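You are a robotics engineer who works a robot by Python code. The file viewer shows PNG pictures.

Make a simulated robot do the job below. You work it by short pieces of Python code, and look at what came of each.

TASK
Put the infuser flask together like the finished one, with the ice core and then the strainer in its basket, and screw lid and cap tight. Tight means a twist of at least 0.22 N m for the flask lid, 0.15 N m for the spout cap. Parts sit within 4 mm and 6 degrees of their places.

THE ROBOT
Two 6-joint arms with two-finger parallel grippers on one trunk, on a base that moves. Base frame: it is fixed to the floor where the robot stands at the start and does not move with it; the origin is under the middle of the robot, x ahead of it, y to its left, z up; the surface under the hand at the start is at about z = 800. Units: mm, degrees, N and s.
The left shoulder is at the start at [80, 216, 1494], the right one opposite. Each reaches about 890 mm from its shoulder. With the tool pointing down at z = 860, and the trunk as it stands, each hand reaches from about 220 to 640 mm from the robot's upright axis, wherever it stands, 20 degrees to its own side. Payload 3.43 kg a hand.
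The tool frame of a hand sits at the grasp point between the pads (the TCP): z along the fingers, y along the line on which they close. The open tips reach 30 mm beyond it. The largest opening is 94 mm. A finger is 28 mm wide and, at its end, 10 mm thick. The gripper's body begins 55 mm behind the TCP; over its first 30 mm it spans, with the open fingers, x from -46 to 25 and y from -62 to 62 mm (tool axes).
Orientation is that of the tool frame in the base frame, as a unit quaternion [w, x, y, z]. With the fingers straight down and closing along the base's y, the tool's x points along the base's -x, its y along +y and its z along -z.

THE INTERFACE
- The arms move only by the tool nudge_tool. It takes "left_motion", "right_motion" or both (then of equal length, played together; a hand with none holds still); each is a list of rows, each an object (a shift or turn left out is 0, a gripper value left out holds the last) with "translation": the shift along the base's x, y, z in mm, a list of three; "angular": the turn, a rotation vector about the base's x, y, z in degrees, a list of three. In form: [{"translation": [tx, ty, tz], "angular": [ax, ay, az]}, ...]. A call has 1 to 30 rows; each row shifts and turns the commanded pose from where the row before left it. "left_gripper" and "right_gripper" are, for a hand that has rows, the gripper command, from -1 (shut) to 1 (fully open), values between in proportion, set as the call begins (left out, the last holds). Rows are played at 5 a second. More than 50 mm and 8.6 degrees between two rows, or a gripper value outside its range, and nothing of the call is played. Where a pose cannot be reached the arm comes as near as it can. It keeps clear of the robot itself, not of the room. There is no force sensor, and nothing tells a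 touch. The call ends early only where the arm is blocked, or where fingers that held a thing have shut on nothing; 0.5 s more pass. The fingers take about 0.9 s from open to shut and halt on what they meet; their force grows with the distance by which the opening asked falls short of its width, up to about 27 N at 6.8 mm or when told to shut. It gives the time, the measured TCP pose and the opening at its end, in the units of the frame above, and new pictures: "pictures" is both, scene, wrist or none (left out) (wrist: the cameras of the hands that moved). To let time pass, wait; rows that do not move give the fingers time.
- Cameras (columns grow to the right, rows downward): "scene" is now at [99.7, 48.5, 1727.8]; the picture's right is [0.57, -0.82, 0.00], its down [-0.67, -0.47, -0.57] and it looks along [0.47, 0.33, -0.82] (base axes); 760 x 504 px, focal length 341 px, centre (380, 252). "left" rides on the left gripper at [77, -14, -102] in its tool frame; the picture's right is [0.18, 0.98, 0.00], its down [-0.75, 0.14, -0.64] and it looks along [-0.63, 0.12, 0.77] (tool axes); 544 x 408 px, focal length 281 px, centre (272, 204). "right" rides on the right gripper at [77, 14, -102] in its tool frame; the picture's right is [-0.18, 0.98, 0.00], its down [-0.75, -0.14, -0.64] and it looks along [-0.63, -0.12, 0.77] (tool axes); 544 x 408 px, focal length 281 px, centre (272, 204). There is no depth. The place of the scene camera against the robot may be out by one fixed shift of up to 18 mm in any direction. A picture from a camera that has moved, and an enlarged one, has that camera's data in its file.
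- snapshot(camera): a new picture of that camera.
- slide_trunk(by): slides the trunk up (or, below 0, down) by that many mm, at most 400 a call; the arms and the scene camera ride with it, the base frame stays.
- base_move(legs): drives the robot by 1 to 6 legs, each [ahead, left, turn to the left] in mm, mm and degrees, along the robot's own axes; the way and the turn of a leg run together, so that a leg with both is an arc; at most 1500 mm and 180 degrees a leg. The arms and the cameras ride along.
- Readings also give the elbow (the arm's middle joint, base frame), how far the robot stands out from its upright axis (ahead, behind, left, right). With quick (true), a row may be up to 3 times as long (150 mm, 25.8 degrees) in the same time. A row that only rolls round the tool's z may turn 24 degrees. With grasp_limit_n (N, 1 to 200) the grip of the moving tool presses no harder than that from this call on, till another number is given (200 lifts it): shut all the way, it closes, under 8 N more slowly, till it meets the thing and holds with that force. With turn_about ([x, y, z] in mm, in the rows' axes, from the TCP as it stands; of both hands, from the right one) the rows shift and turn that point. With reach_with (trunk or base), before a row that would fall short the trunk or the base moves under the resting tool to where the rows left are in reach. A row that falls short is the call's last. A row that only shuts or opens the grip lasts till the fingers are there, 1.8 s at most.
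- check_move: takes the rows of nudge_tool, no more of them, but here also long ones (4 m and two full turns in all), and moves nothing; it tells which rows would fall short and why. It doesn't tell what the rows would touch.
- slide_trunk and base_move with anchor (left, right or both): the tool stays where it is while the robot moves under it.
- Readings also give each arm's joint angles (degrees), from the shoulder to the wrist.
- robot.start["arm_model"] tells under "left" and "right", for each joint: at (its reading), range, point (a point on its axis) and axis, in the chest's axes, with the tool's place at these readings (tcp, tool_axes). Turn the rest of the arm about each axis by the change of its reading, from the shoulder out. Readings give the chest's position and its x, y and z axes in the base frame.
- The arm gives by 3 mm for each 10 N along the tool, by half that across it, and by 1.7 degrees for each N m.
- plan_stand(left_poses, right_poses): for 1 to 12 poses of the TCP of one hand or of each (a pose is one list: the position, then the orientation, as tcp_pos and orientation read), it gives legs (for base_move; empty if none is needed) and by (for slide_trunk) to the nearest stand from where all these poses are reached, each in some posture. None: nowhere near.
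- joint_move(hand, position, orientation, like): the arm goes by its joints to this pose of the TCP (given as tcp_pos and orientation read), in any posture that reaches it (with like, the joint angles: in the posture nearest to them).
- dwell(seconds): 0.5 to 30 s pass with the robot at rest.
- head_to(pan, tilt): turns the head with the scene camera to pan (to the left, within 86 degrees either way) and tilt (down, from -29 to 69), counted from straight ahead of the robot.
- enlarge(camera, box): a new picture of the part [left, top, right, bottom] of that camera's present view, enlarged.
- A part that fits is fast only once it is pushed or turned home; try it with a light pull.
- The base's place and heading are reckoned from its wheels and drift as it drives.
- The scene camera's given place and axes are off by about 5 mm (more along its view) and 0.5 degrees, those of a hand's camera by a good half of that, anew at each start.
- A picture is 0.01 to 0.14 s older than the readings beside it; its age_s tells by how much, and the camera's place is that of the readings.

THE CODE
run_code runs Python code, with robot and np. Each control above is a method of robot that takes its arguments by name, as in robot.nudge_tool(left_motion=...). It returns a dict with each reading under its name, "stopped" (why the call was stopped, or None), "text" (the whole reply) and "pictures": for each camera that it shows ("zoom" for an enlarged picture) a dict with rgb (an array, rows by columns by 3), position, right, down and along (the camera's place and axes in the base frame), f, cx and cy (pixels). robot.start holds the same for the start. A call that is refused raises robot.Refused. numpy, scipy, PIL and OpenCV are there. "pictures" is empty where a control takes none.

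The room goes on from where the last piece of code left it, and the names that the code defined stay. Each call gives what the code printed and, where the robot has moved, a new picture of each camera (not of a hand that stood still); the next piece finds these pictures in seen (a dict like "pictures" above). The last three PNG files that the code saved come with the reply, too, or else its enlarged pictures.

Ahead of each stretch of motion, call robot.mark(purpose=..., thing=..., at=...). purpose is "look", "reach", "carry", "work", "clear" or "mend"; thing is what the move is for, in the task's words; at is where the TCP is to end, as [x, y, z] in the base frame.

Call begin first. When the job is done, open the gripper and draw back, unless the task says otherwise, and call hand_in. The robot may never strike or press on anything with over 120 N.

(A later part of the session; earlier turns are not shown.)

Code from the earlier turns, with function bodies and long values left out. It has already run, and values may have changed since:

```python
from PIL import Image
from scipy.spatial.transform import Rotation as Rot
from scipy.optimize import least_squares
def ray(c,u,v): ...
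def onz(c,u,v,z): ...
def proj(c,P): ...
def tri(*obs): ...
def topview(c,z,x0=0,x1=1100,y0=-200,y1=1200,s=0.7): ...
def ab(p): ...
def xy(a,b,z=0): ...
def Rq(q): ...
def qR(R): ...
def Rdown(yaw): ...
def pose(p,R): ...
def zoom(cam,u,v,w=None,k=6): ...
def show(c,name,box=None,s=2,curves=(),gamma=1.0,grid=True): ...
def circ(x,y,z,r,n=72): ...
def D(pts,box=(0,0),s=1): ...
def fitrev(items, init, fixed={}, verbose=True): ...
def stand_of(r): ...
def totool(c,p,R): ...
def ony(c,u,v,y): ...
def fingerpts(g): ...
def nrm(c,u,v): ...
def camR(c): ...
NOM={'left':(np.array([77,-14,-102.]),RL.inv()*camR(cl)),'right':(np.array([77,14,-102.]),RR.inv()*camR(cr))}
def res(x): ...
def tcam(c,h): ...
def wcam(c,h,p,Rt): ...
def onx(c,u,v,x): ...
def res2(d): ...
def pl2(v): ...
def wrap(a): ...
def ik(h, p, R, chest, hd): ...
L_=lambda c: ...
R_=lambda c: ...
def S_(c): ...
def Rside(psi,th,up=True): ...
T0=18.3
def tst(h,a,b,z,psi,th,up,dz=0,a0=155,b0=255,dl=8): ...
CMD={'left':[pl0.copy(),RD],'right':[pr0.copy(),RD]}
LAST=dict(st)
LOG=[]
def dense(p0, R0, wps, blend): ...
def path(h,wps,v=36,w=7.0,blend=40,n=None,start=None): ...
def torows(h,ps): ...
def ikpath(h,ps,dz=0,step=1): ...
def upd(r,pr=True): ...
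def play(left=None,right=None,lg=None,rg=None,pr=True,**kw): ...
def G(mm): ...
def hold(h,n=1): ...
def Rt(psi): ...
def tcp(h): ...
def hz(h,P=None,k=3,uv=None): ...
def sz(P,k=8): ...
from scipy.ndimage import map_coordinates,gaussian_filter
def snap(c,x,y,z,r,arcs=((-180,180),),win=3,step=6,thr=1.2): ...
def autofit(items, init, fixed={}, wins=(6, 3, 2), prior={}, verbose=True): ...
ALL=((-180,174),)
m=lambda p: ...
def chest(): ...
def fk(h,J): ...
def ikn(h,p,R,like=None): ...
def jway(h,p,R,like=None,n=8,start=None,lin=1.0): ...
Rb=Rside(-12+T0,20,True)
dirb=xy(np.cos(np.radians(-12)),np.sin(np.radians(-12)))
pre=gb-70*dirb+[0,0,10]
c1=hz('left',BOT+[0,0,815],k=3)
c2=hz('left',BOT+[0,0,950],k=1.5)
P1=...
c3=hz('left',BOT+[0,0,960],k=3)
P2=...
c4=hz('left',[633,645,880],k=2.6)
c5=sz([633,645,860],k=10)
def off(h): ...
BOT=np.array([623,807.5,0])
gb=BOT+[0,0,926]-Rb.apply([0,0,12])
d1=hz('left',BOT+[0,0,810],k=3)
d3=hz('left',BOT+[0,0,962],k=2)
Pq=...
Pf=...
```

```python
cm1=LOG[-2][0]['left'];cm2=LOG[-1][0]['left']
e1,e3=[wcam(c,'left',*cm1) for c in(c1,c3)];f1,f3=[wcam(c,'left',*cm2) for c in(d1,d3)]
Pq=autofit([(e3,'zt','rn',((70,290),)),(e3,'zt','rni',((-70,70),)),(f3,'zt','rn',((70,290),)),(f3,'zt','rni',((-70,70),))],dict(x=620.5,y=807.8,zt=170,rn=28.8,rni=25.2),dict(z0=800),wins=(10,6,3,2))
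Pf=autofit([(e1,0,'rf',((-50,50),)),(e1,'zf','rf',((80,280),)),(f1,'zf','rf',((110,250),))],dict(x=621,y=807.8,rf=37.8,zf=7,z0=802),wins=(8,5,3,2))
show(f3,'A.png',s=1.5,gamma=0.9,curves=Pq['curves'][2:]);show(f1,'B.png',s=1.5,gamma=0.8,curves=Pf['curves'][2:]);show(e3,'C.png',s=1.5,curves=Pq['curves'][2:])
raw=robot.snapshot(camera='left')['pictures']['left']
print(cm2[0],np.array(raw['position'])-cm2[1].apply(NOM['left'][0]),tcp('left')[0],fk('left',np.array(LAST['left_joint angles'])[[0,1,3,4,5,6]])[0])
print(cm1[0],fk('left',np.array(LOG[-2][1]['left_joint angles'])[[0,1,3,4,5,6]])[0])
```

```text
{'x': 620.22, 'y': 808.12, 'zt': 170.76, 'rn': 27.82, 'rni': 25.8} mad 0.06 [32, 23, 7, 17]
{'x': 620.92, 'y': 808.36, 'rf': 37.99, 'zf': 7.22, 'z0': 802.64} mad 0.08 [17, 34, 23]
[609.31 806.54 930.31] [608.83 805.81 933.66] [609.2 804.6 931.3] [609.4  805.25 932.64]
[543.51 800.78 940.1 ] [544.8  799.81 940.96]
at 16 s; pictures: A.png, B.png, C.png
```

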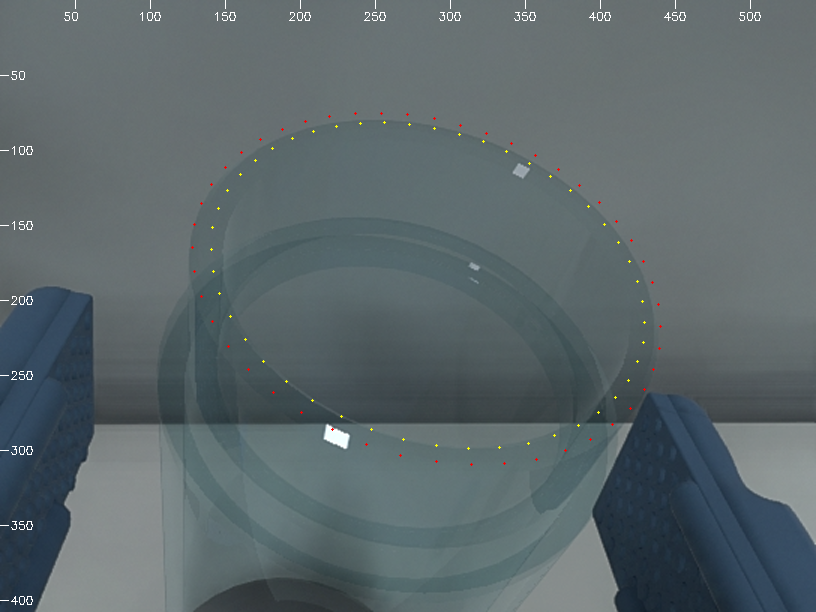

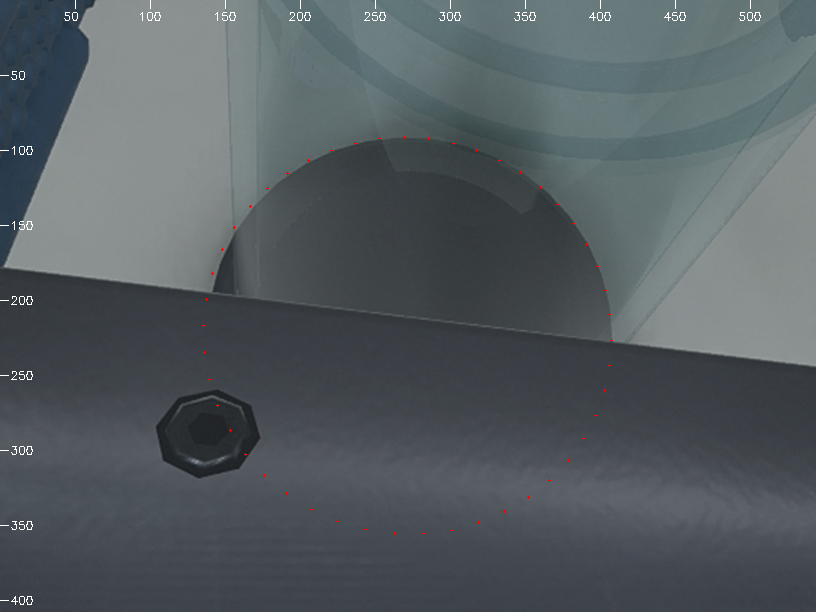

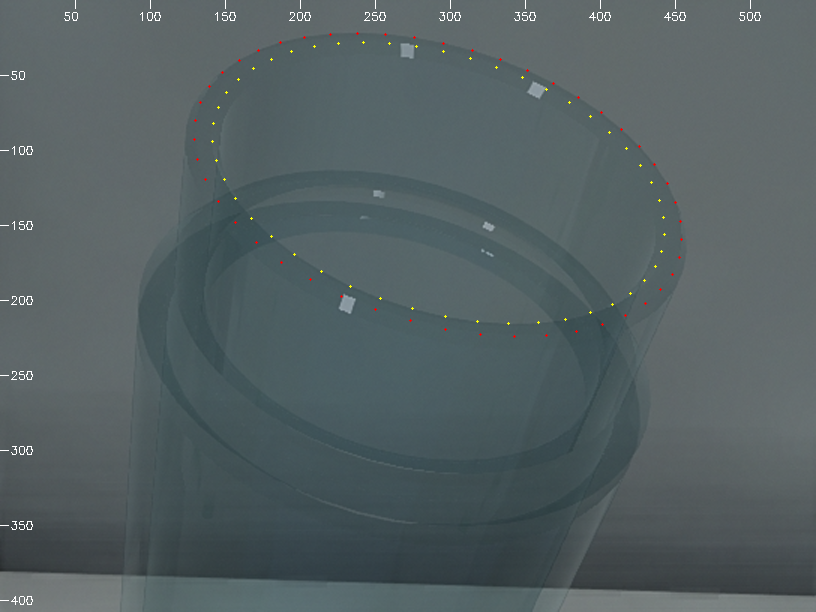

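```python
def hz(h,P=None,k=3,uv=None):
    c0=wcam(dict(f=281.4,cx=272.,cy=204.),h,*CMD[h])
    if uv is None: uv=proj(c0,P)[0]
    c=zoom(h,*uv,k=k) if k>1 else robot.snapshot(camera=h)['pictures'][h]
    d=wcam(c,h,*CMD[h]);d['tcp']=list(CMD[h]);return d
W=xy(680,420);Rs=Rside(-35+T0,20,True)
for z in(856,930,1025): print(ikn('left',W+[0,0,z]-Rs.apply([0,0,12]),Rs))
print(ikn('left',np.array([403.7,610.8,846])-Rs.apply([0,0,12]),Rs))
robot.mark(purpose='reach',thing='flask body',at=CMD['left'][0].tolist())
r=play(left=hold('left'),lg=-1,grasp_limit_n=20)
g0=CMD['left'][0].copy();rel=Rb.inv().apply(np.array([620.9,807.9,g0[2]])-g0)
h0=hz('left',uv=(280,160),k=1.6)
assert 58<r['left_finger_gap']<70
end=W+[0,0,g0[2]]-Rs.apply(rel)
robot.mark(purpose='carry',thing='flask body',at=end.tolist())
Rm=Rside(-24+T0,20,True)
ps=path('left',[(g0+[-4,0,38],Rb),(xy(753,502,g0[2]+42)-Rm.apply(rel),Rm),(end+[0,0,35],Rs),(end+[0,0,5],Rs)],v=26,blend=30)
r=play(left=ps)
h1=hz('left',uv=(280,160),k=1.6)
Image.fromarray(np.hstack([h0['rgb'],h1['rgb']])).save('A.png')
```

```text
[  2.3    5.27  51.1   97.25 -41.9   61.52]
[  2.3   -2.61  75.97  78.34 -42.56  86.88]
[  2.3   -6.47  97.58  61.83 -48.72 110.3 ]
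[ 15.45  -8.76  64.27  90.02 -52.82  61.3 ]
t 17.8 stopped None chest [63.2, 293.7, 1494.2]
  left [610.1 805.4 931.2] err [ 0.8 -1.1  0.9] [-0.09  0.23 -0.19] gap 68.0 [9.0, 27.2, 0.0, 33.7, 102.2, -27.6, 65.6]
  right [527.6 147.3 976.5] err [-1.8 -0.6  1.1] [0.1  0.06 0.01] gap 39.1 [23.3, -8.3, 0.0, 114.2, 0.0, -105.9, -55.8]
t 20.9 stopped None chest [63.7, 294.1, 1494.2]
  left [503.2 614.9 937.5] err [ 0.7 -0.7  2.2] [ 0.05 -0.09  0.17] gap 67.1 [2.0, -3.1, 0.0, 77.3, 77.4, -42.3, 88.2]
  right [527.9 147.5 976.4] err [-1.5 -0.4  1. ] [0.1  0.06 0.01] gap 39.1 [23.3, -8.3, 0.0, 114.2, 0.0, -105.9, -55.8]
at 21 s; pictures: scene, left, A.png
```

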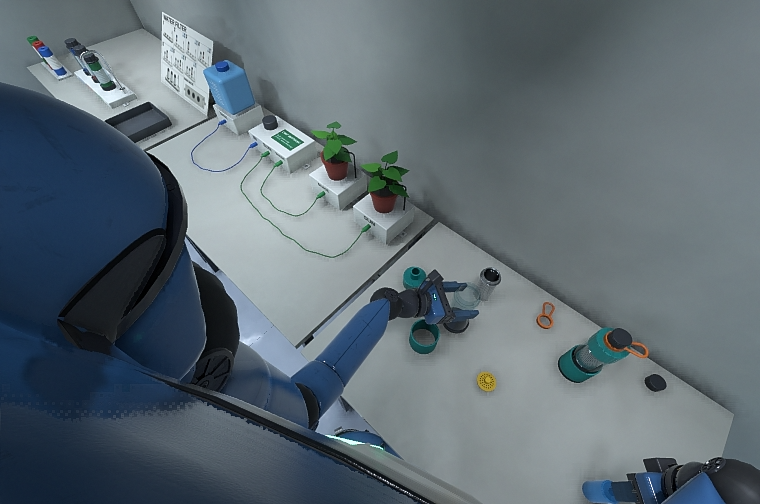

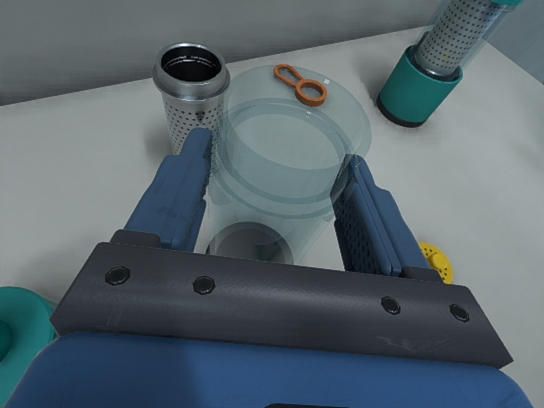

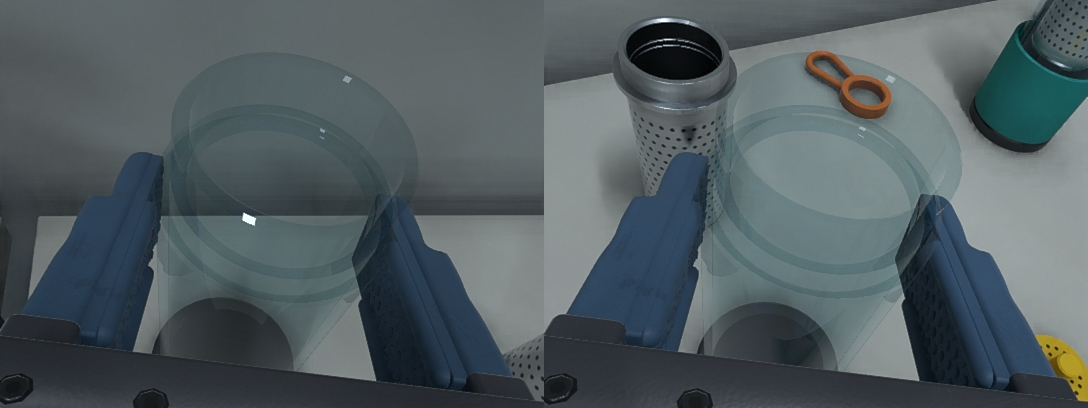

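```python
r=play(left=path('left',[(end+[0,0,-0.5],Rs)],v=4))
k_b=hz('left',[635,645,908],k=3.5);k_l=hz('left',[745,495,805],k=5)
SL=np.array([403.7,610.8,0]);dirs=xy(np.cos(np.radians(-35)),np.sin(np.radians(-35)))
gs=SL+[0,0,844]-Rs.apply([0,0,12])
robot.mark(purpose='clear',thing='flask body',at=(end-55*dirs).tolist())
r=play(left=hold('left'),lg=1,pr=False)
b0f=hz('left',W+[0,0,810],k=3);b0n=hz('left',W+[0,0,962],k=2)
robot.mark(purpose='reach',thing='sleeve',at=gs.tolist())
r=play(left=path('left',[(end-62*dirs,Rs),(gs+[0,0,52],Rs)],v=24,blend=20))
b1f=hz('left',W+[0,0,810],k=3);s1=hz('left',SL+[0,0,860],k=2)
show(b1f,'A.png',s=1.5,gamma=0.7,curves=[circ(*W[:2],802.5,38,24),circ(*W[:2],809.7,38,24)])
show(s1,'B.png',s=1.5,gamma=0.7,curves=[circ(*SL[:2],860,37.8,24)])
```

```text
t 22.0 stopped None chest [63.4, 293.8, 1494.2]
  left [501.8 613.5 931.5] err [-0.7 -2.1  1.7] [-0.05 -0.07  0.11] gap 67.1 [2.0, -2.8, 0.0, 75.8, 78.8, -42.2, 86.5]
  right [527.7 147.3 976.5] err [-1.7 -0.6  1.1] [0.1  0.06 0.01] gap 39.1 [23.3, -8.3, 0.0, 114.2, 0.0, -105.8, -55.8]
t 24.6 stopped None chest [63.2, 293.7, 1494.2]
  left [393.5 613.  902.6] err [ 0.6 -1.   2.5] [-0.05 -0.07  0.11] gap 93.8 [15.0, -14.4, 0.0, 80.7, 82.2, -53.1, 74.8]
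  right [527.6 147.3 976.5] err [-1.8 -0.6  1.1] [0.1  0.06 0.01] gap 39.1 [23.3, -8.3, 0.0, 114.2, 0.0, -105.9, -55.8]
at 25 s; pictures: scene, left, A.png, B.png
```

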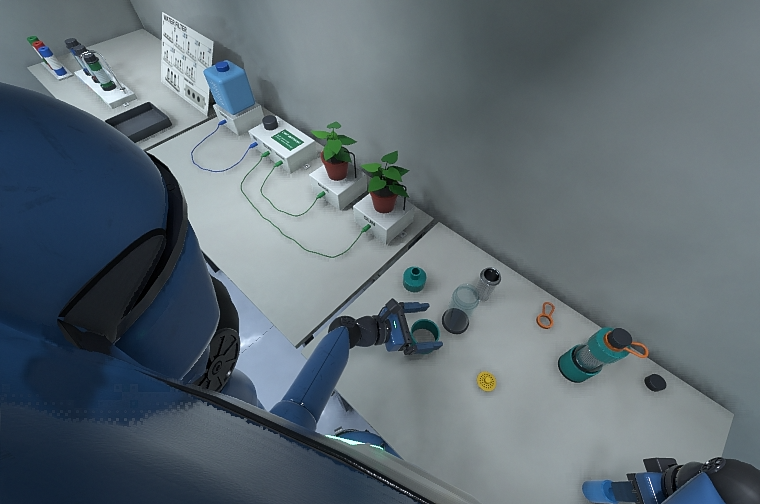

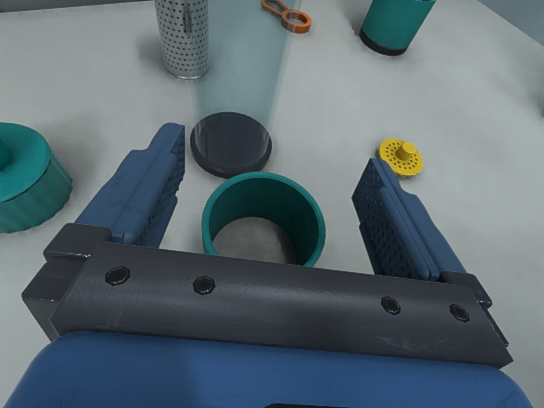

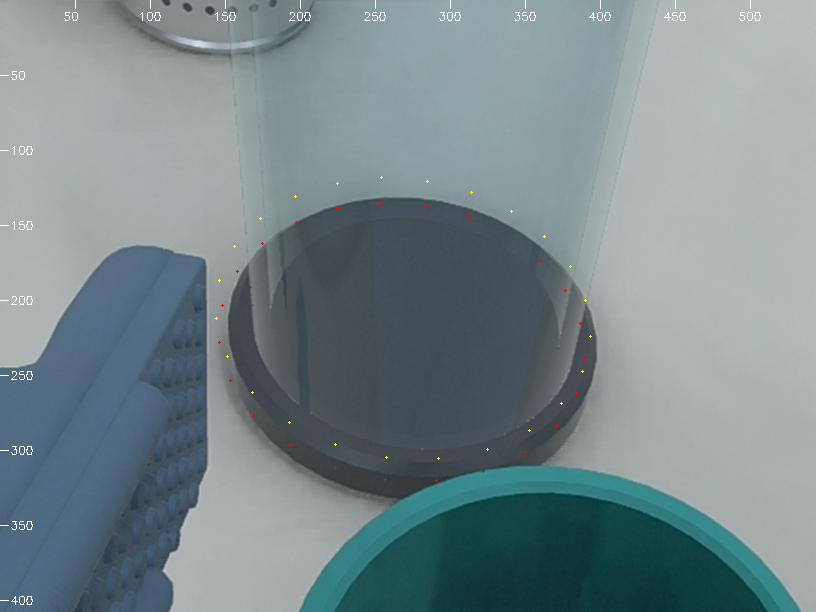

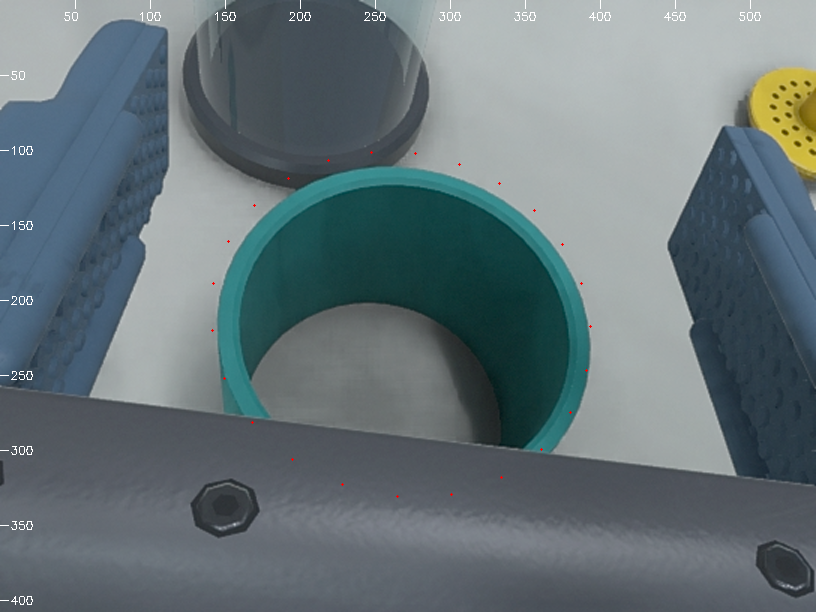

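```python
m=lambda p:D(p,(0,0),1.5)
P=fitrev([(b1f,m([(228,320),(280,235),(400,197),(530,240),(597,340)]),7.2,'rf'),(b1f,m([(260,430),(320,478),(390,497),(560,450)]),0,'rf')],dict(x=W[0],y=W[1],rf=38),dict(z0=800))
Pf=autofit([(b1f,0,'rf',((-60,-15),)),(b1f,'zf','rf',((80,280),)),(b0f,'zf','rf',((110,250),))],dict(x=P['x'],y=P['y'],rf=38,zf=7.2,z0=800),wins=(10,6,3,2))
for z0 in(798,800,802):
    P=fitrev([(s1,m([(218,320),(270,215),(390,167),(530,222),(590,345),(560,435)]),'h','r'),(s1,m([(252,380),(300,322),(370,303),(455,335),(500,420)]),0,'ri'),(s1,m([(239,325),(285,228),(392,185),(515,235),(570,345),(545,430)]),'h2','ri')],dict(x=403,y=611,r=38,ri=34,h=59,h2=58),dict(z0=z0),verbose=False)
    Ps=autofit([(s1,'h','r',((75,285),)),(s1,0,'ri',((110,250),)),(s1,'h2','ri',((75,285),))],P,dict(z0=z0))
show(b0f,'A.png',s=1.5,gamma=0.7,curves=Pf['curves'][2:]);show(b1f,'B.png',s=1.5,gamma=0.7,curves=Pf['curves'][:2]);show(s1,'C.png',s=1.5,gamma=0.7,curves=Ps['curves'])
print(W)
```

```text
{'x': 510.3, 'y': 610.8, 'rf': 37.7} rms 0.29
{'x': 514.99, 'y': 609.85, 'rf': 38.57, 'zf': 7.8, 'z0': 794.43} mad 0.09 [8, 34, 10]
{'x': 401.87, 'y': 610.17, 'r': 37.65, 'ri': 33.55, 'h': 58.95, 'h2': 57.91} mad 0.0 [36, 24, 36]
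{'x': 401.23, 'y': 610.55, 'r': 37.29, 'ri': 33.23, 'h': 58.39, 'h2': 57.37} mad 0.01 [36, 24, 36]
{'x': 400.59, 'y': 610.92, 'r': 36.92, 'ri': 32.91, 'h': 57.83, 'h2': 56.81} mad 0.01 [36, 24, 36]
[513.73 612.27   0.  ]
at 25 s; pictures: A.png, B.png, C.png
```

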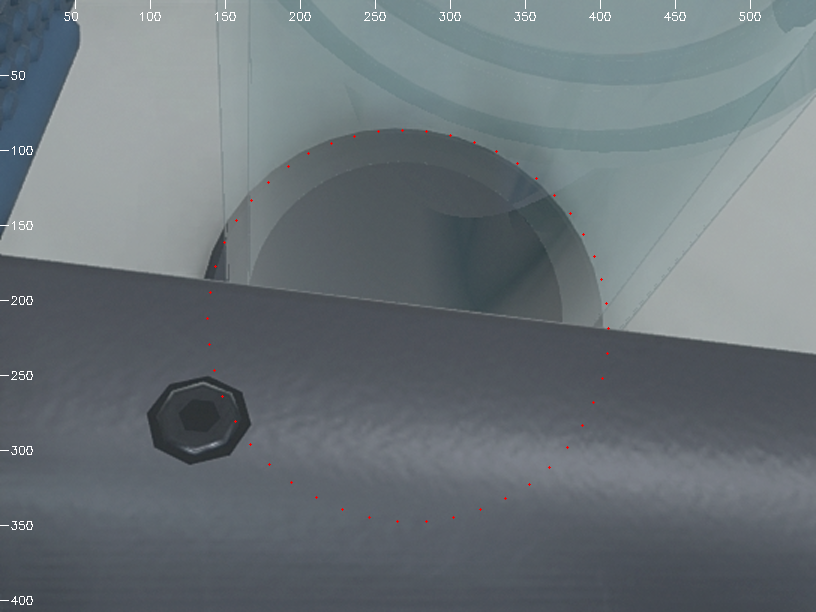

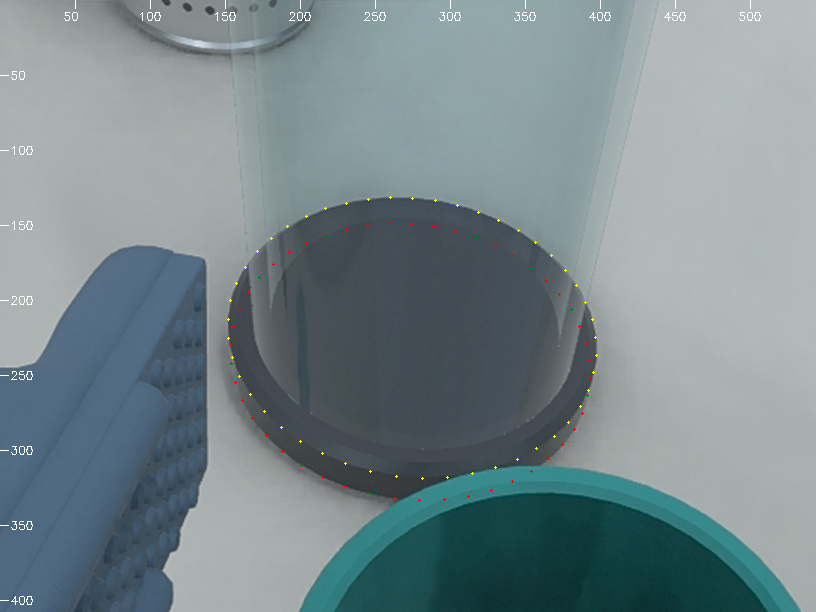

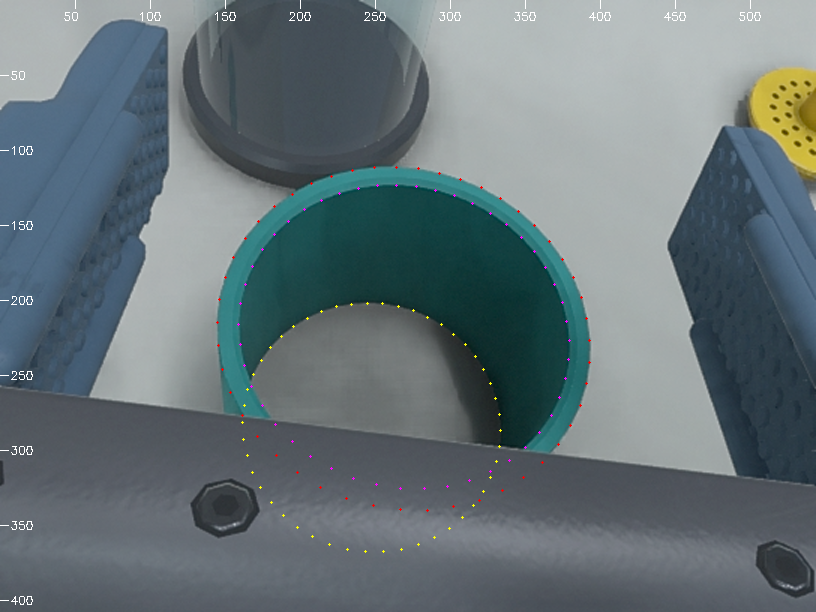

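```python
ZL=797.5
SL=np.array([402.1,610.1,0]);WL=np.array([512.8,610.9,0])
gs=SL+[0,0,ZL+41]-Rs.apply([0,0,12])
robot.mark(purpose='reach',thing='sleeve',at=gs.tolist())
r=play(left=path('left',[(gs,Rs)],v=20),pr=False)
s2=hz('left',SL+[0,0,850],k=1.6);b2f=hz('left',WL+[0,0,810],k=2.5)
r=play(left=hold('left'),lg=-1,grasp_limit_n=16)
s3=hz('left',SL+[0,0,850],k=1.6)
assert 70<r['left_finger_gap']<82
SIT=lambda c:[(c,'h','r',((115,245),)),(c,0,'ri',((125,235),)),(c,'h2','ri',((85,275),))]
SD=dict(r=37.75,ri=33.64,h=59.1,h2=58.06)
Q2=autofit(SIT(s2),dict(x=SL[0],y=SL[1],z0=ZL),SD);Q3=autofit(SIT(s3),dict(x=SL[0],y=SL[1],z0=ZL),SD)
srel=np.array([Q3['x'],Q3['y'],Q3['z0']])-gs;print(srel)
hov=WL+[0,0,ZL+178]-srel
robot.mark(purpose='carry',thing='sleeve',at=(WL+[0,0,ZL+10]-srel).tolist())
r=play(left=path('left',[(np.r_[gs[:2],hov[2]+22],Rs),(hov+[0,0,16],Rs),(hov,Rs)],v=28,blend=[26,14]))
s4=hz('left',hov+srel+[0,0,50],k=1.6)
Q4=autofit(SIT(s4),dict(x=WL[0],y=WL[1],z0=ZL+178),SD)
s5=hz('left',WL+[0,0,975]+15*dirs,k=4)
show(s5,'A.png',s=2,gamma=0.9,curves=[circ(*WL[:2],ZL+170,29,36),circ(*WL[:2],ZL+170,25.4,36)])
sv=sz(WL+[0,0,960],k=7);show(sv,'B.png',s=1.5,gamma=0.8)
```

```text
t 27.1 stopped None chest [63.4, 293.8, 1494.2]
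  left [392.2 611.7 844.1] err [ 0.9 -1.6  1.5] [-0.05 -0.07  0.11] gap 77.2 [15.2, -8.4, 0.0, 62.6, 91.4, -52.6, 59.6]
  right [527.7 147.4 976.5] err [-1.7 -0.5  1.1] [0.1  0.06 0.01] gap 39.1 [23.3, -8.3, 0.0, 114.2, 0.0, -105.9, -55.8]
{'x': 403.83, 'y': 611.1, 'z0': 798.2} mad 0.0 [22, 19, 32]
{'x': 403.48, 'y': 609.73, 'z0': 798.84} mad 0.06 [22, 19, 32]
[ 12.18  -3.61 -43.77]
t 30.2 stopped None chest [63.2, 293.9, 1494.2]
  left [ 502.1  613.7 1020.4] err [ 1.5 -0.8  1.1] [-0.05 -0.07  0.11] gap 77.2 [2.0, -6.7, 0.0, 96.2, 63.1, -47.6, 108.5]
  right [527.5 147.4 976.6] err [-1.9 -0.5  1.2] [0.1  0.06 0.01] gap 39.1 [23.3, -8.3, 0.0, 114.2, 0.0, -105.9, -55.8]
{'x': 513.04, 'y': 610.71, 'z0': 975.29} mad 0.1 [22, 19, 32]
at 30 s; pictures: scene, left, A.png, B.png
```

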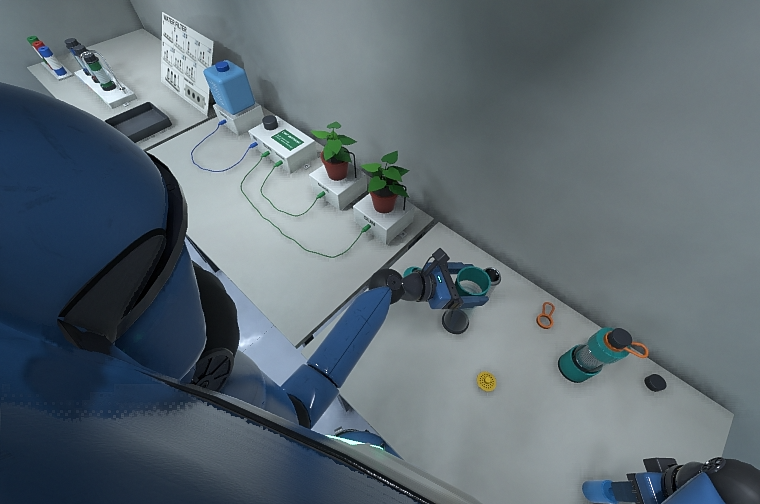

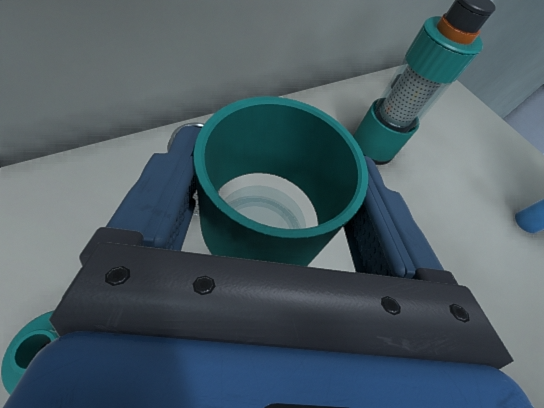

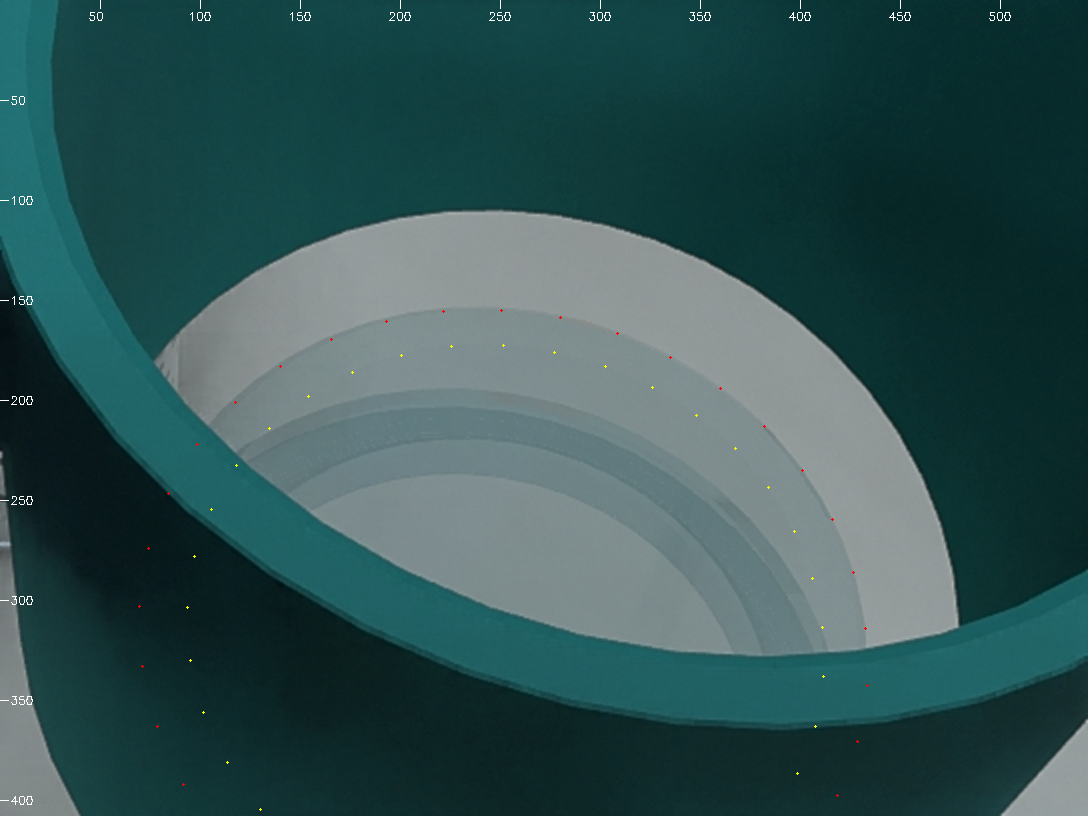

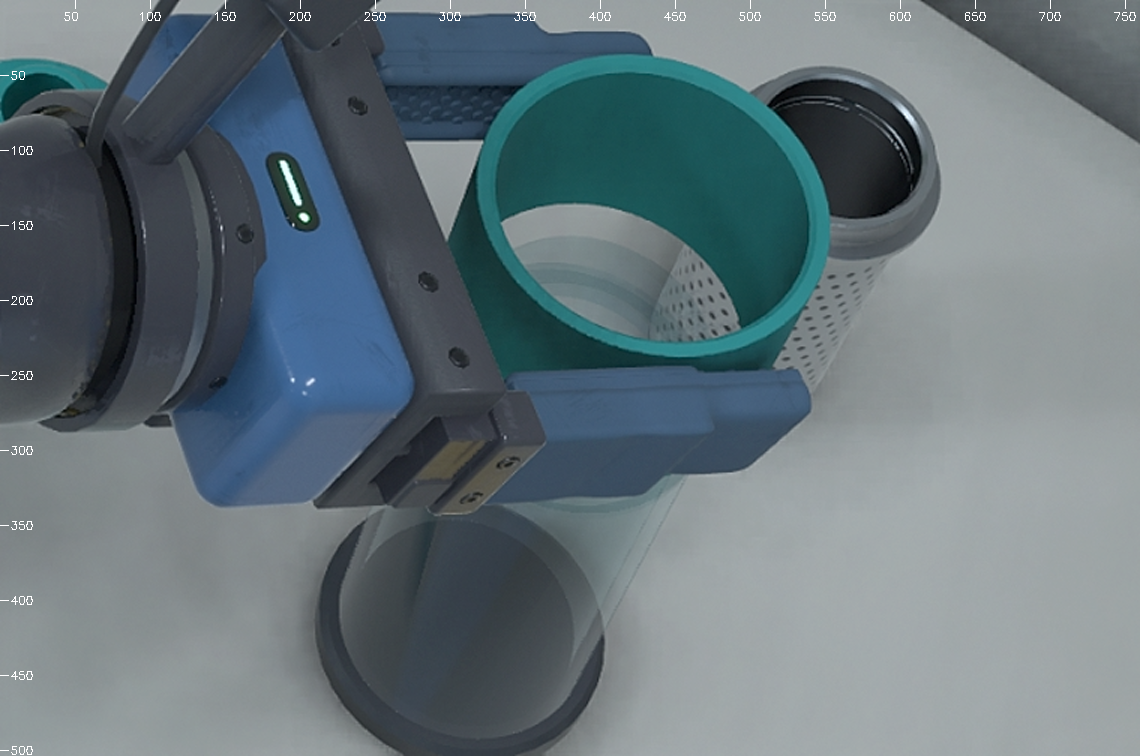

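```python
def objcam(c,Q):
    R=Rot.from_rotvec(np.radians([Q.get('rx',0),Q.get('ry',0),0]));return totool(c,np.array([Q['x'],Q['y'],Q.get('z0',0)]),R),R
def autofit(items,init,fixed={},wins=(6,3,2),prior={},verbose=True,thr=0.7):
    P=dict(init);names=list(init)
    val=lambda Q,k:Q[k] if isinstance(k,str) else k
    for c,*_ in items:
        if 'sm' not in c: c['sm']=np.stack([gaussian_filter(c['rgb'][...,k].astype(float),0.8) for k in range(3)])
    for win in wins:
        Q={**fixed,**P};obs=[]
        for c,zn,rn,arcs in items:
            pts=snap(objcam(c,Q)[0],0,0,val(Q,zn),val(Q,rn),arcs,win,thr=thr,step=5)
            obs.append((np.array(c['position'],float),np.array([ray(c,u,v)[1] for u,v in pts]).reshape(-1,3),zn,rn))
        def res(x):
            Q={**fixed,**dict(zip(names,x))};out=[]
            M=Rot.from_rotvec(np.radians([Q.get('rx',0),Q.get('ry',0),0])).as_matrix();t=np.array([Q['x'],Q['y'],Q.get('z0',0)])
            for o,d,zn,rn in obs:
                o=(o-t)@M;d=d@M;p=o+d*((val(Q,zn)-o[2])/d[:,2:]);out.append(np.hypot(p[:,0],p[:,1])-val(Q,rn))
            return np.concatenate(out+[[0.15*(Q[k]-m)/sg for k,(m,sg) in prior.items()]])
        s=least_squares(res,[P[n] for n in names],loss='soft_l1' if win>3 else 'cauchy',f_scale=0.25);P=dict(zip(names,s.x))
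    Q={**fixed,**P}
    if verbose: print({k:round(float(v),2) for k,v in P.items()},'mad',round(float(np.median(abs(s.fun))),3),[len(o[1]) for o in obs])
    R=objcam(items[0][0],Q)[1]
    Q['curves']=[R.apply(circ(0,0,val(Q,zn),val(Q,rn),48))+[Q['x'],Q['y'],Q.get('z0',0)] for c,zn,rn,arcs in items]
    return Q
print('bottle at release')
Qf=autofit([(b0f,7.4,37.9,((115,245),))],dict(x=513,y=611.5,z0=797.5))
Qn=autofit([(b0n,'zt','rn',((80,280),))],dict(zt=170,rn=29.2),{k:Qf[k] for k in('x','y','z0')},wins=(10,6,3,2))
show(b0n,'A.png',s=1.5,curves=Qn['curves'])
print('now, hand cam')
Q4=autofit([(s4,'h','r',((115,245),)),(s4,0,'ri',((125,235),)),(s4,'h2','ri',((85,275),)),(s4,'h','r',((-60,60),))],dict(x=WL[0],y=WL[1],z0=ZL+178,rx=0,ry=0),SD)
Q5=autofit([(s5,Qn['zt'],Qn['rn'],((112,222),))],dict(x=WL[0],y=WL[1]),dict(z0=Qf['z0']))
print('scene')
Qv=autofit([(sv,'h','r',ALL),(sv,0,'ri',((125,225),)),(sv,'h2','ri',((85,275),))],dict(x=WL[0]+3,y=WL[1],z0=ZL+180),{**SD,'rx':Q4['rx'],'ry':Q4['ry']},wins=(14,8,4,2))
svf=sz(WL+[0,0,810],k=10)
Qw=autofit([(svf,0,37.9,((-60,60),)),(svf,7.4,37.9,((80,130),(230,280)))],dict(x=WL[0]+3,y=WL[1]),dict(z0=800),wins=(16,8,4,2))
Qx=autofit([(sv,Qn['zt'],Qn['rn'],((155,220),))],dict(x=Qw['x'],y=Qw['y']),dict(z0=800),wins=(4,2))
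show(sv,'B.png',box=[280,20,580,280],s=3,gamma=0.8,curves=Qv['curves']+Qx['curves']);show(svf,'C.png',box=[200,80,560,420],s=2,gamma=0.8,curves=Qw['curves'])
print('scene az',np.degrees(np.arctan2(*(WL-sv['position'])[[1,0]])))
```

```text
bottle at release
{'x': 513.55, 'y': 612.14, 'z0': 800.53} mad 0.005 [27]
{'zt': 170.57, 'rn': 28.52} mad 0.175 [17]
now, hand cam
{'x': 513.15, 'y': 610.51, 'z0': 975.13, 'rx': -0.19, 'ry': 0.23} mad 0.09 [27, 23, 39, 25]
{'x': 511.29, 'y': 611.96} mad 0.029 [23]
scene
{'x': 517.77, 'y': 612.4, 'z0': 974.45} mad 0.048 [68, 21, 39]
{'x': 517.83, 'y': 613.13} mad 0.063 [25, 21]
{'x': 516.51, 'y': 611.97} mad 0.054 [14]
scene az 32.2364715742522
at 30 s; pictures: A.png, B.png, C.png
```

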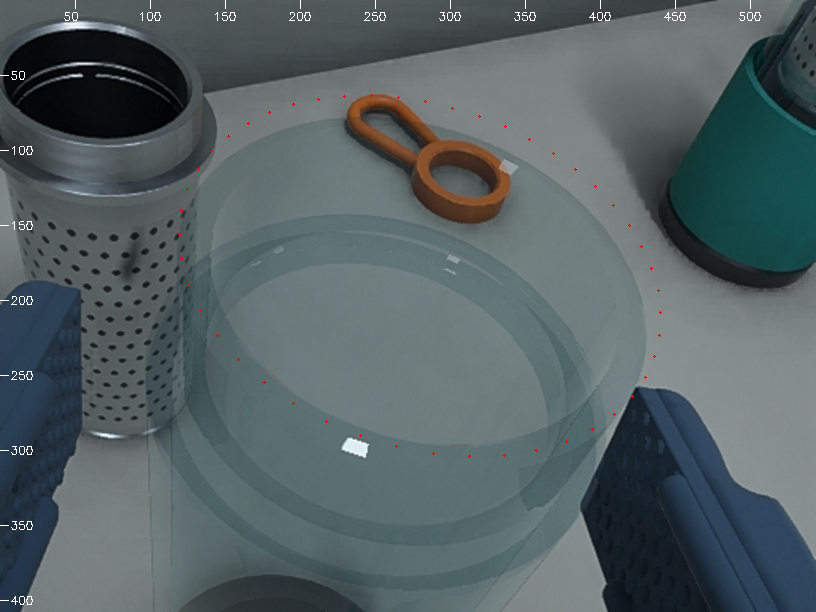

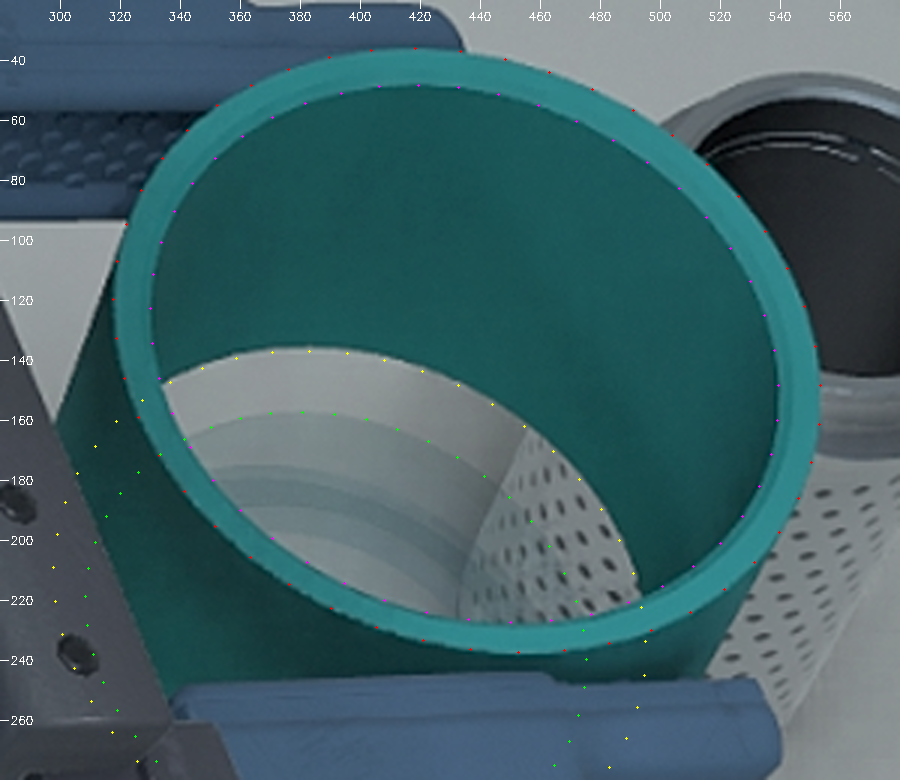

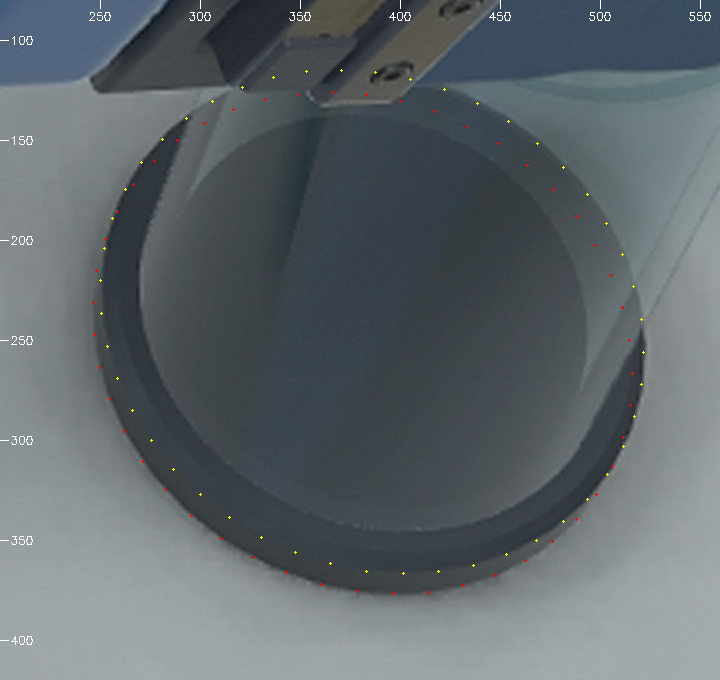

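```python
m=lambda p:D(p,(0,0),1.5)
P=fitrev([(b0n,m([(215,162),(280,127),(350,118),(580,212),(630,275),(647,340)]),'zt','rn'),(b0n,m([(213,250),(240,330),(300,390),(400,436),(470,445),(560,424),(600,390)]),'zt','rni')],dict(x=513,y=611.5,rn=29,rni=25),dict(z0=799,zt=168))
Qn=autofit([(b0n,168,'rn',((85,135),(185,275))),(b0n,168,'rni',((-70,70),))],P,dict(z0=799),wins=(3,2))
Q5=autofit([(s5,'zt','rn',((112,222),))],dict(zt=168,rn=29),dict(z0=799,x=513.1,y=610.95))
Q6=autofit([(s5,'zt','rn',((122,212),))],dict(zt=147,rn=32.8),dict(z0=799,x=513.1,y=610.95))
show(s5,'A.png',s=1.5,curves=Q5['curves']+Q6['curves'])
hov2=hov+[0,0.45,0]
robot.mark(purpose='carry',thing='sleeve',at=(hov2+[0,0,-168]).tolist())
r=play(left=path('left',[(hov2+[0,0,-8],Rs),(hov2+[0,0,-36],Rs)],v=8,blend=0))
s6=hz('left',CMD['left'][0]+srel+[0,0,50],k=1.6)
print('expected bottom',CMD['left'][0]+srel)
Q7=autofit([(s6,'h','r',((115,245),)),(s6,0,'ri',((125,235),)),(s6,'h2','ri',((85,275),)),(s6,'h','r',((-60,60),))],dict(x=513.1,y=611,z0=939.3,rx=0,ry=0),SD)
s7=hz('left',WL+[0,0,945]+15*dirs,k=3);show(s7,'B.png',s=1.5,gamma=0.8)
```

```text
{'x': 514.3, 'y': 612.0, 'rn': 28.9, 'rni': 24.9} rms 0.54
{'x': 514.37, 'y': 611.88, 'rn': 28.93, 'rni': 25.14} mad 0.064 [26, 29]
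{'zt': 168.01, 'rn': 29.26} mad 0.034 [23]
{'zt': 147.75, 'rn': 33.3} mad 0.029 [19]
t 31.9 stopped None chest [63.5, 294.0, 1494.2]
  left [501.9 613.5 984.5] err [ 1.3 -1.5  1.2] [-0.05 -0.07  0.11] gap 77.1 [2.0, -5.9, 0.0, 88.8, 68.8, -44.9, 100.2]
  right [527.8 147.5 976.5] err [-1.6 -0.4  1.1] [0.1  0.06 0.01] gap 39.1 [23.3, -8.3, 0.0, 114.2, 0.0, -105.9, -55.8]
expected bottom [512.8  611.35 939.5 ]
{'x': 513.95, 'y': 610.81, 'z0': 939.27, 'rx': -0.35, 'ry': -0.58} mad 0.072 [27, 23, 39, 25]
at 32 s; pictures: scene, left, A.png, B.png
```

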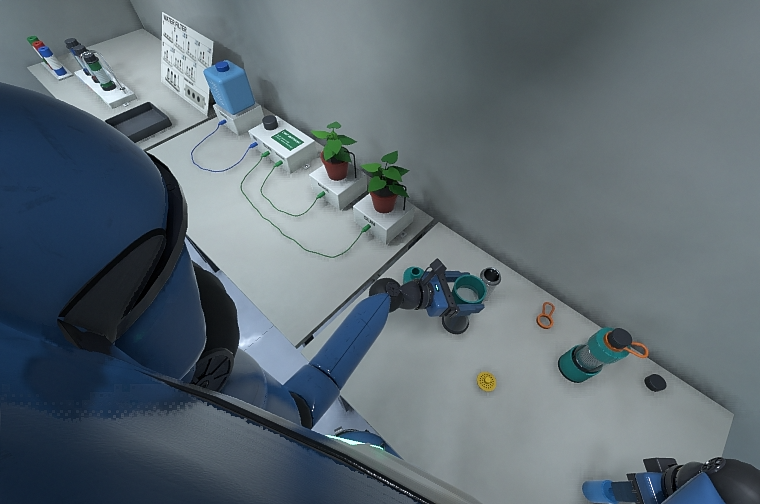

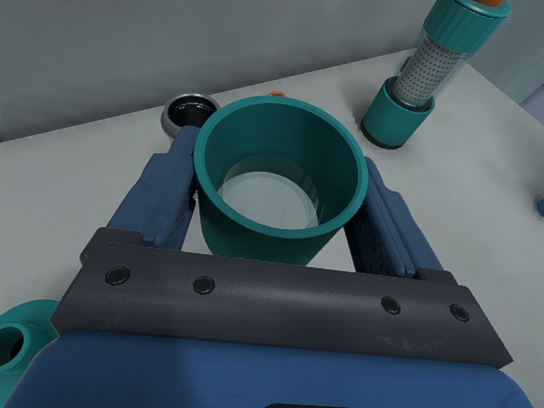

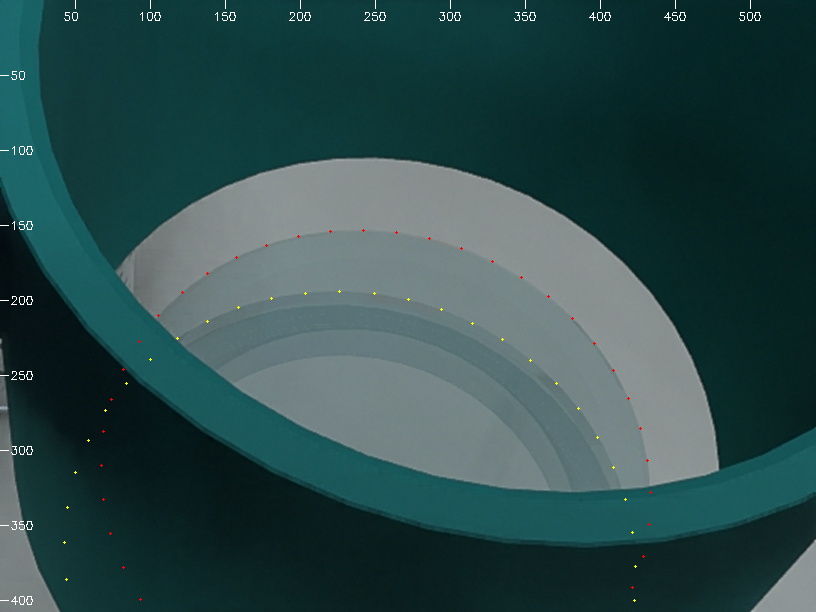

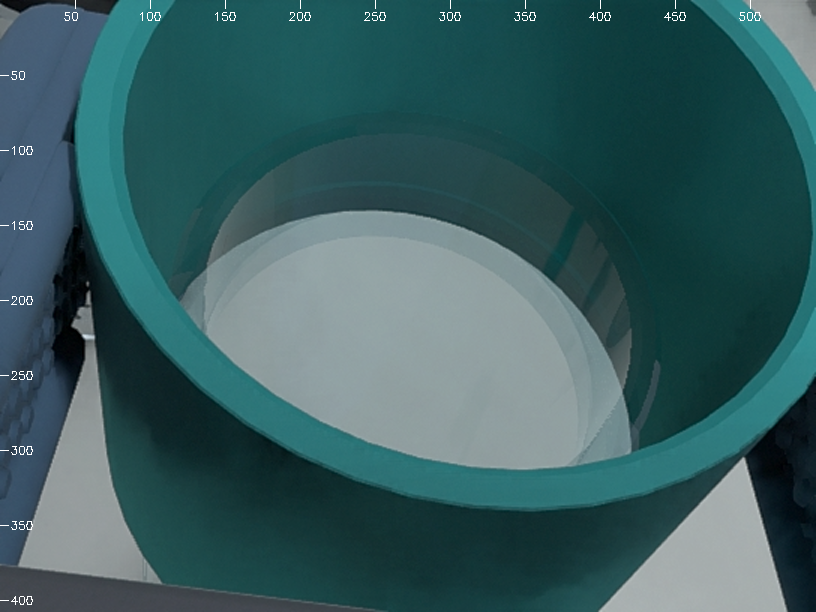

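```python
e=np.array([hov2[0]+0.7,hov2[1]-0.1,gs[2]+8.0])
robot.mark(purpose='carry',thing='sleeve',at=e.tolist())
ps=path('left',[(np.r_[e[:2],975],Rs),(e+[0,0,6],Rs)],v=16,blend=0)+[(e+[0,0,3],Rs),(e+[0,0,1],Rs),(e,Rs)]
r=play(left=ps)
s6=hz('left',CMD['left'][0]+srel+[0,0,50],k=1.6)
print('expected bottom',CMD['left'][0]+srel)
Q7=autofit([(s6,'h','r',((115,245),)),(s6,'h2','ri',((85,275),)),(s6,'h','r',((-60,60),))],dict(x=513.8,y=611,z0=807.5,rx=0,ry=0),SD)
sv=sz(WL+[0,0,880],k=7);show(sv,'B.png',s=1.5,gamma=0.7)
```

```text
t 34.7 stopped None chest [61.2, 292.8, 1493.8]
  left [502.7 613.5 855.4] err [ 1.4 -1.4  4.8] [-0.03 -0.59  0.18] gap 76.9 [2.0, 6.0, 0.0, 48.8, 100.0, -42.1, 58.4]
  right [527.6 147.  976.4] err [-1.8 -0.9  1. ] [0.1  0.06 0.01] gap 39.1 [23.3, -8.3, 0.0, 114.1, 0.0, -105.8, -55.8]
expected bottom [513.5  611.25 806.84]
{'x': 513.33, 'y': 611.16, 'z0': 806.83, 'rx': 0.1, 'ry': 0.79} mad 0.01 [27, 39, 25]
at 35 s; pictures: scene, left, B.png
```

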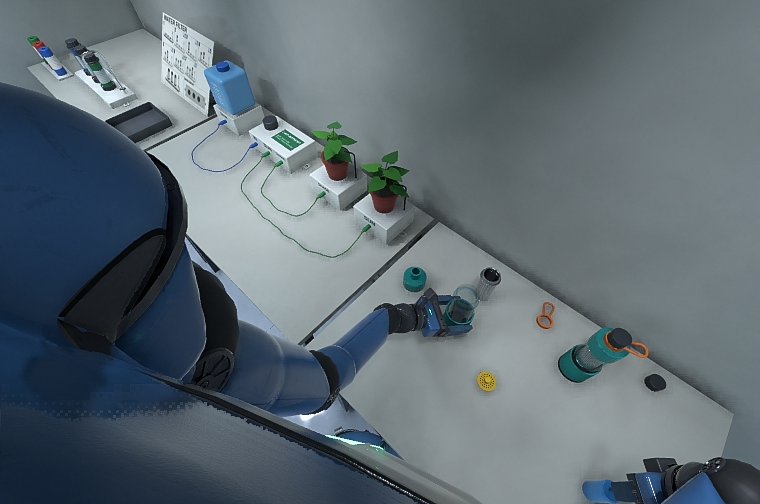

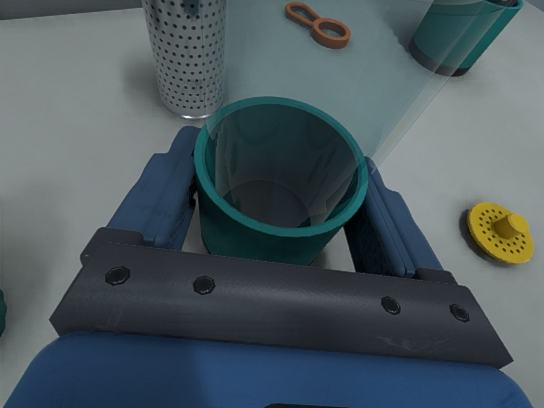

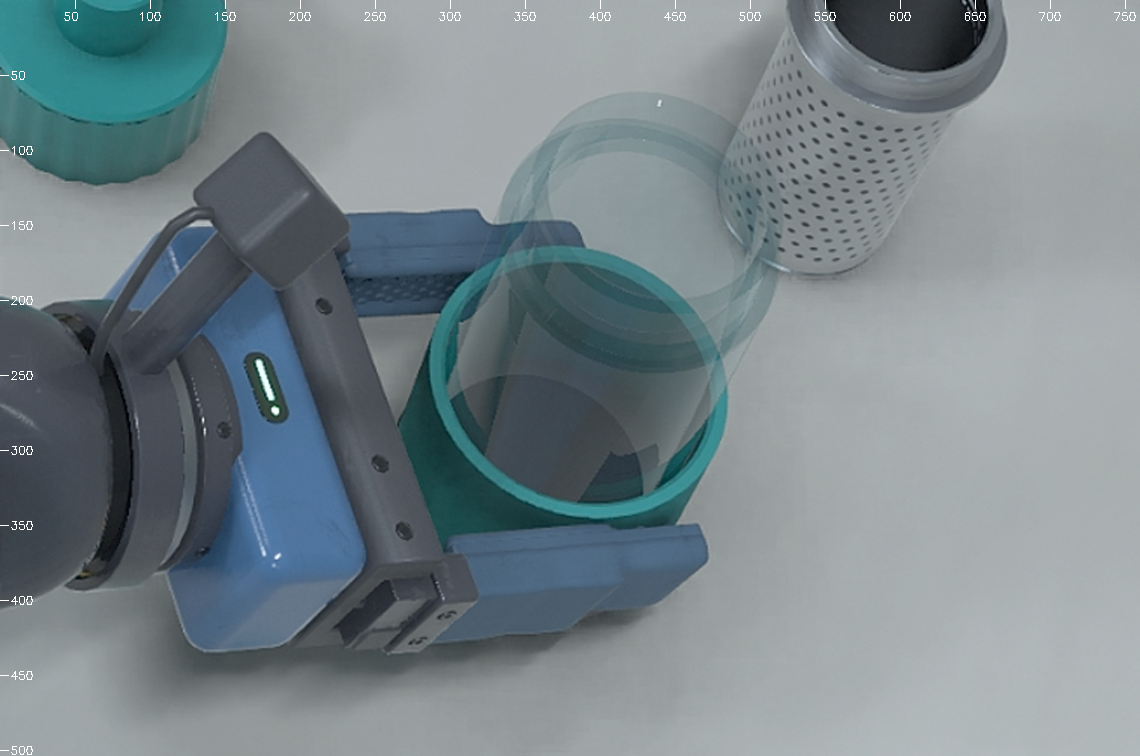

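```python
Qv=autofit([(sv,'h','r',((60,300),)),(sv,'h2','ri',((90,270),))],dict(x=518,y=613,z0=811),SD,wins=(8,4,2))
Qv=autofit([(sv,'h','r',((60,300),)),(sv,'h2','ri',((90,270),))],dict(z0=811),{**SD,'x':517.85,'y':613.1},wins=(8,4,2))
Qx=autofit([(sv,168.0,29.2,((110,250),))],dict(x=517.8,y=613),dict(z0=800),wins=(6,4,2))
sm_=sz([705,355,900],k=6)
Qm=autofit([(sm_,0,37.9,((-70,70),)),(sm_,'zs',37.75,((-70,70),))],dict(x=707,y=356,zs=70),dict(z0=800),wins=(12,8,4,2))
show(sm_,'A.png',s=1.5,gamma=0.7,curves=Qm['curves'])
ks=hz('left',[482,438,812],k=4);show(ks,'B.png',s=1.5,gamma=0.5)
kb2=hz('left',[636,645,815],k=4)
show(k_b,'a.png',s=1.5,gamma=0.7);show(kb2,'b.png',s=1.5,gamma=0.7)
Image.fromarray(np.hstack([np.array(Image.open('a.png')),np.array(Image.open('b.png'))])).save('C.png')
import os
for f in('a.png','b.png'): os.remove(f)
```

```text
{'x': 518.57, 'y': 612.52, 'z0': 810.54} mad 0.044 [48, 35]
{'z0': 811.06} mad 0.432 [31, 31]
{'x': 517.15, 'y': 611.7} mad 0.05 [28]
{'x': 709.32, 'y': 357.68, 'zs': 75.49} mad 0.067 [29, 18]
at 35 s; pictures: A.png, B.png, C.png
```

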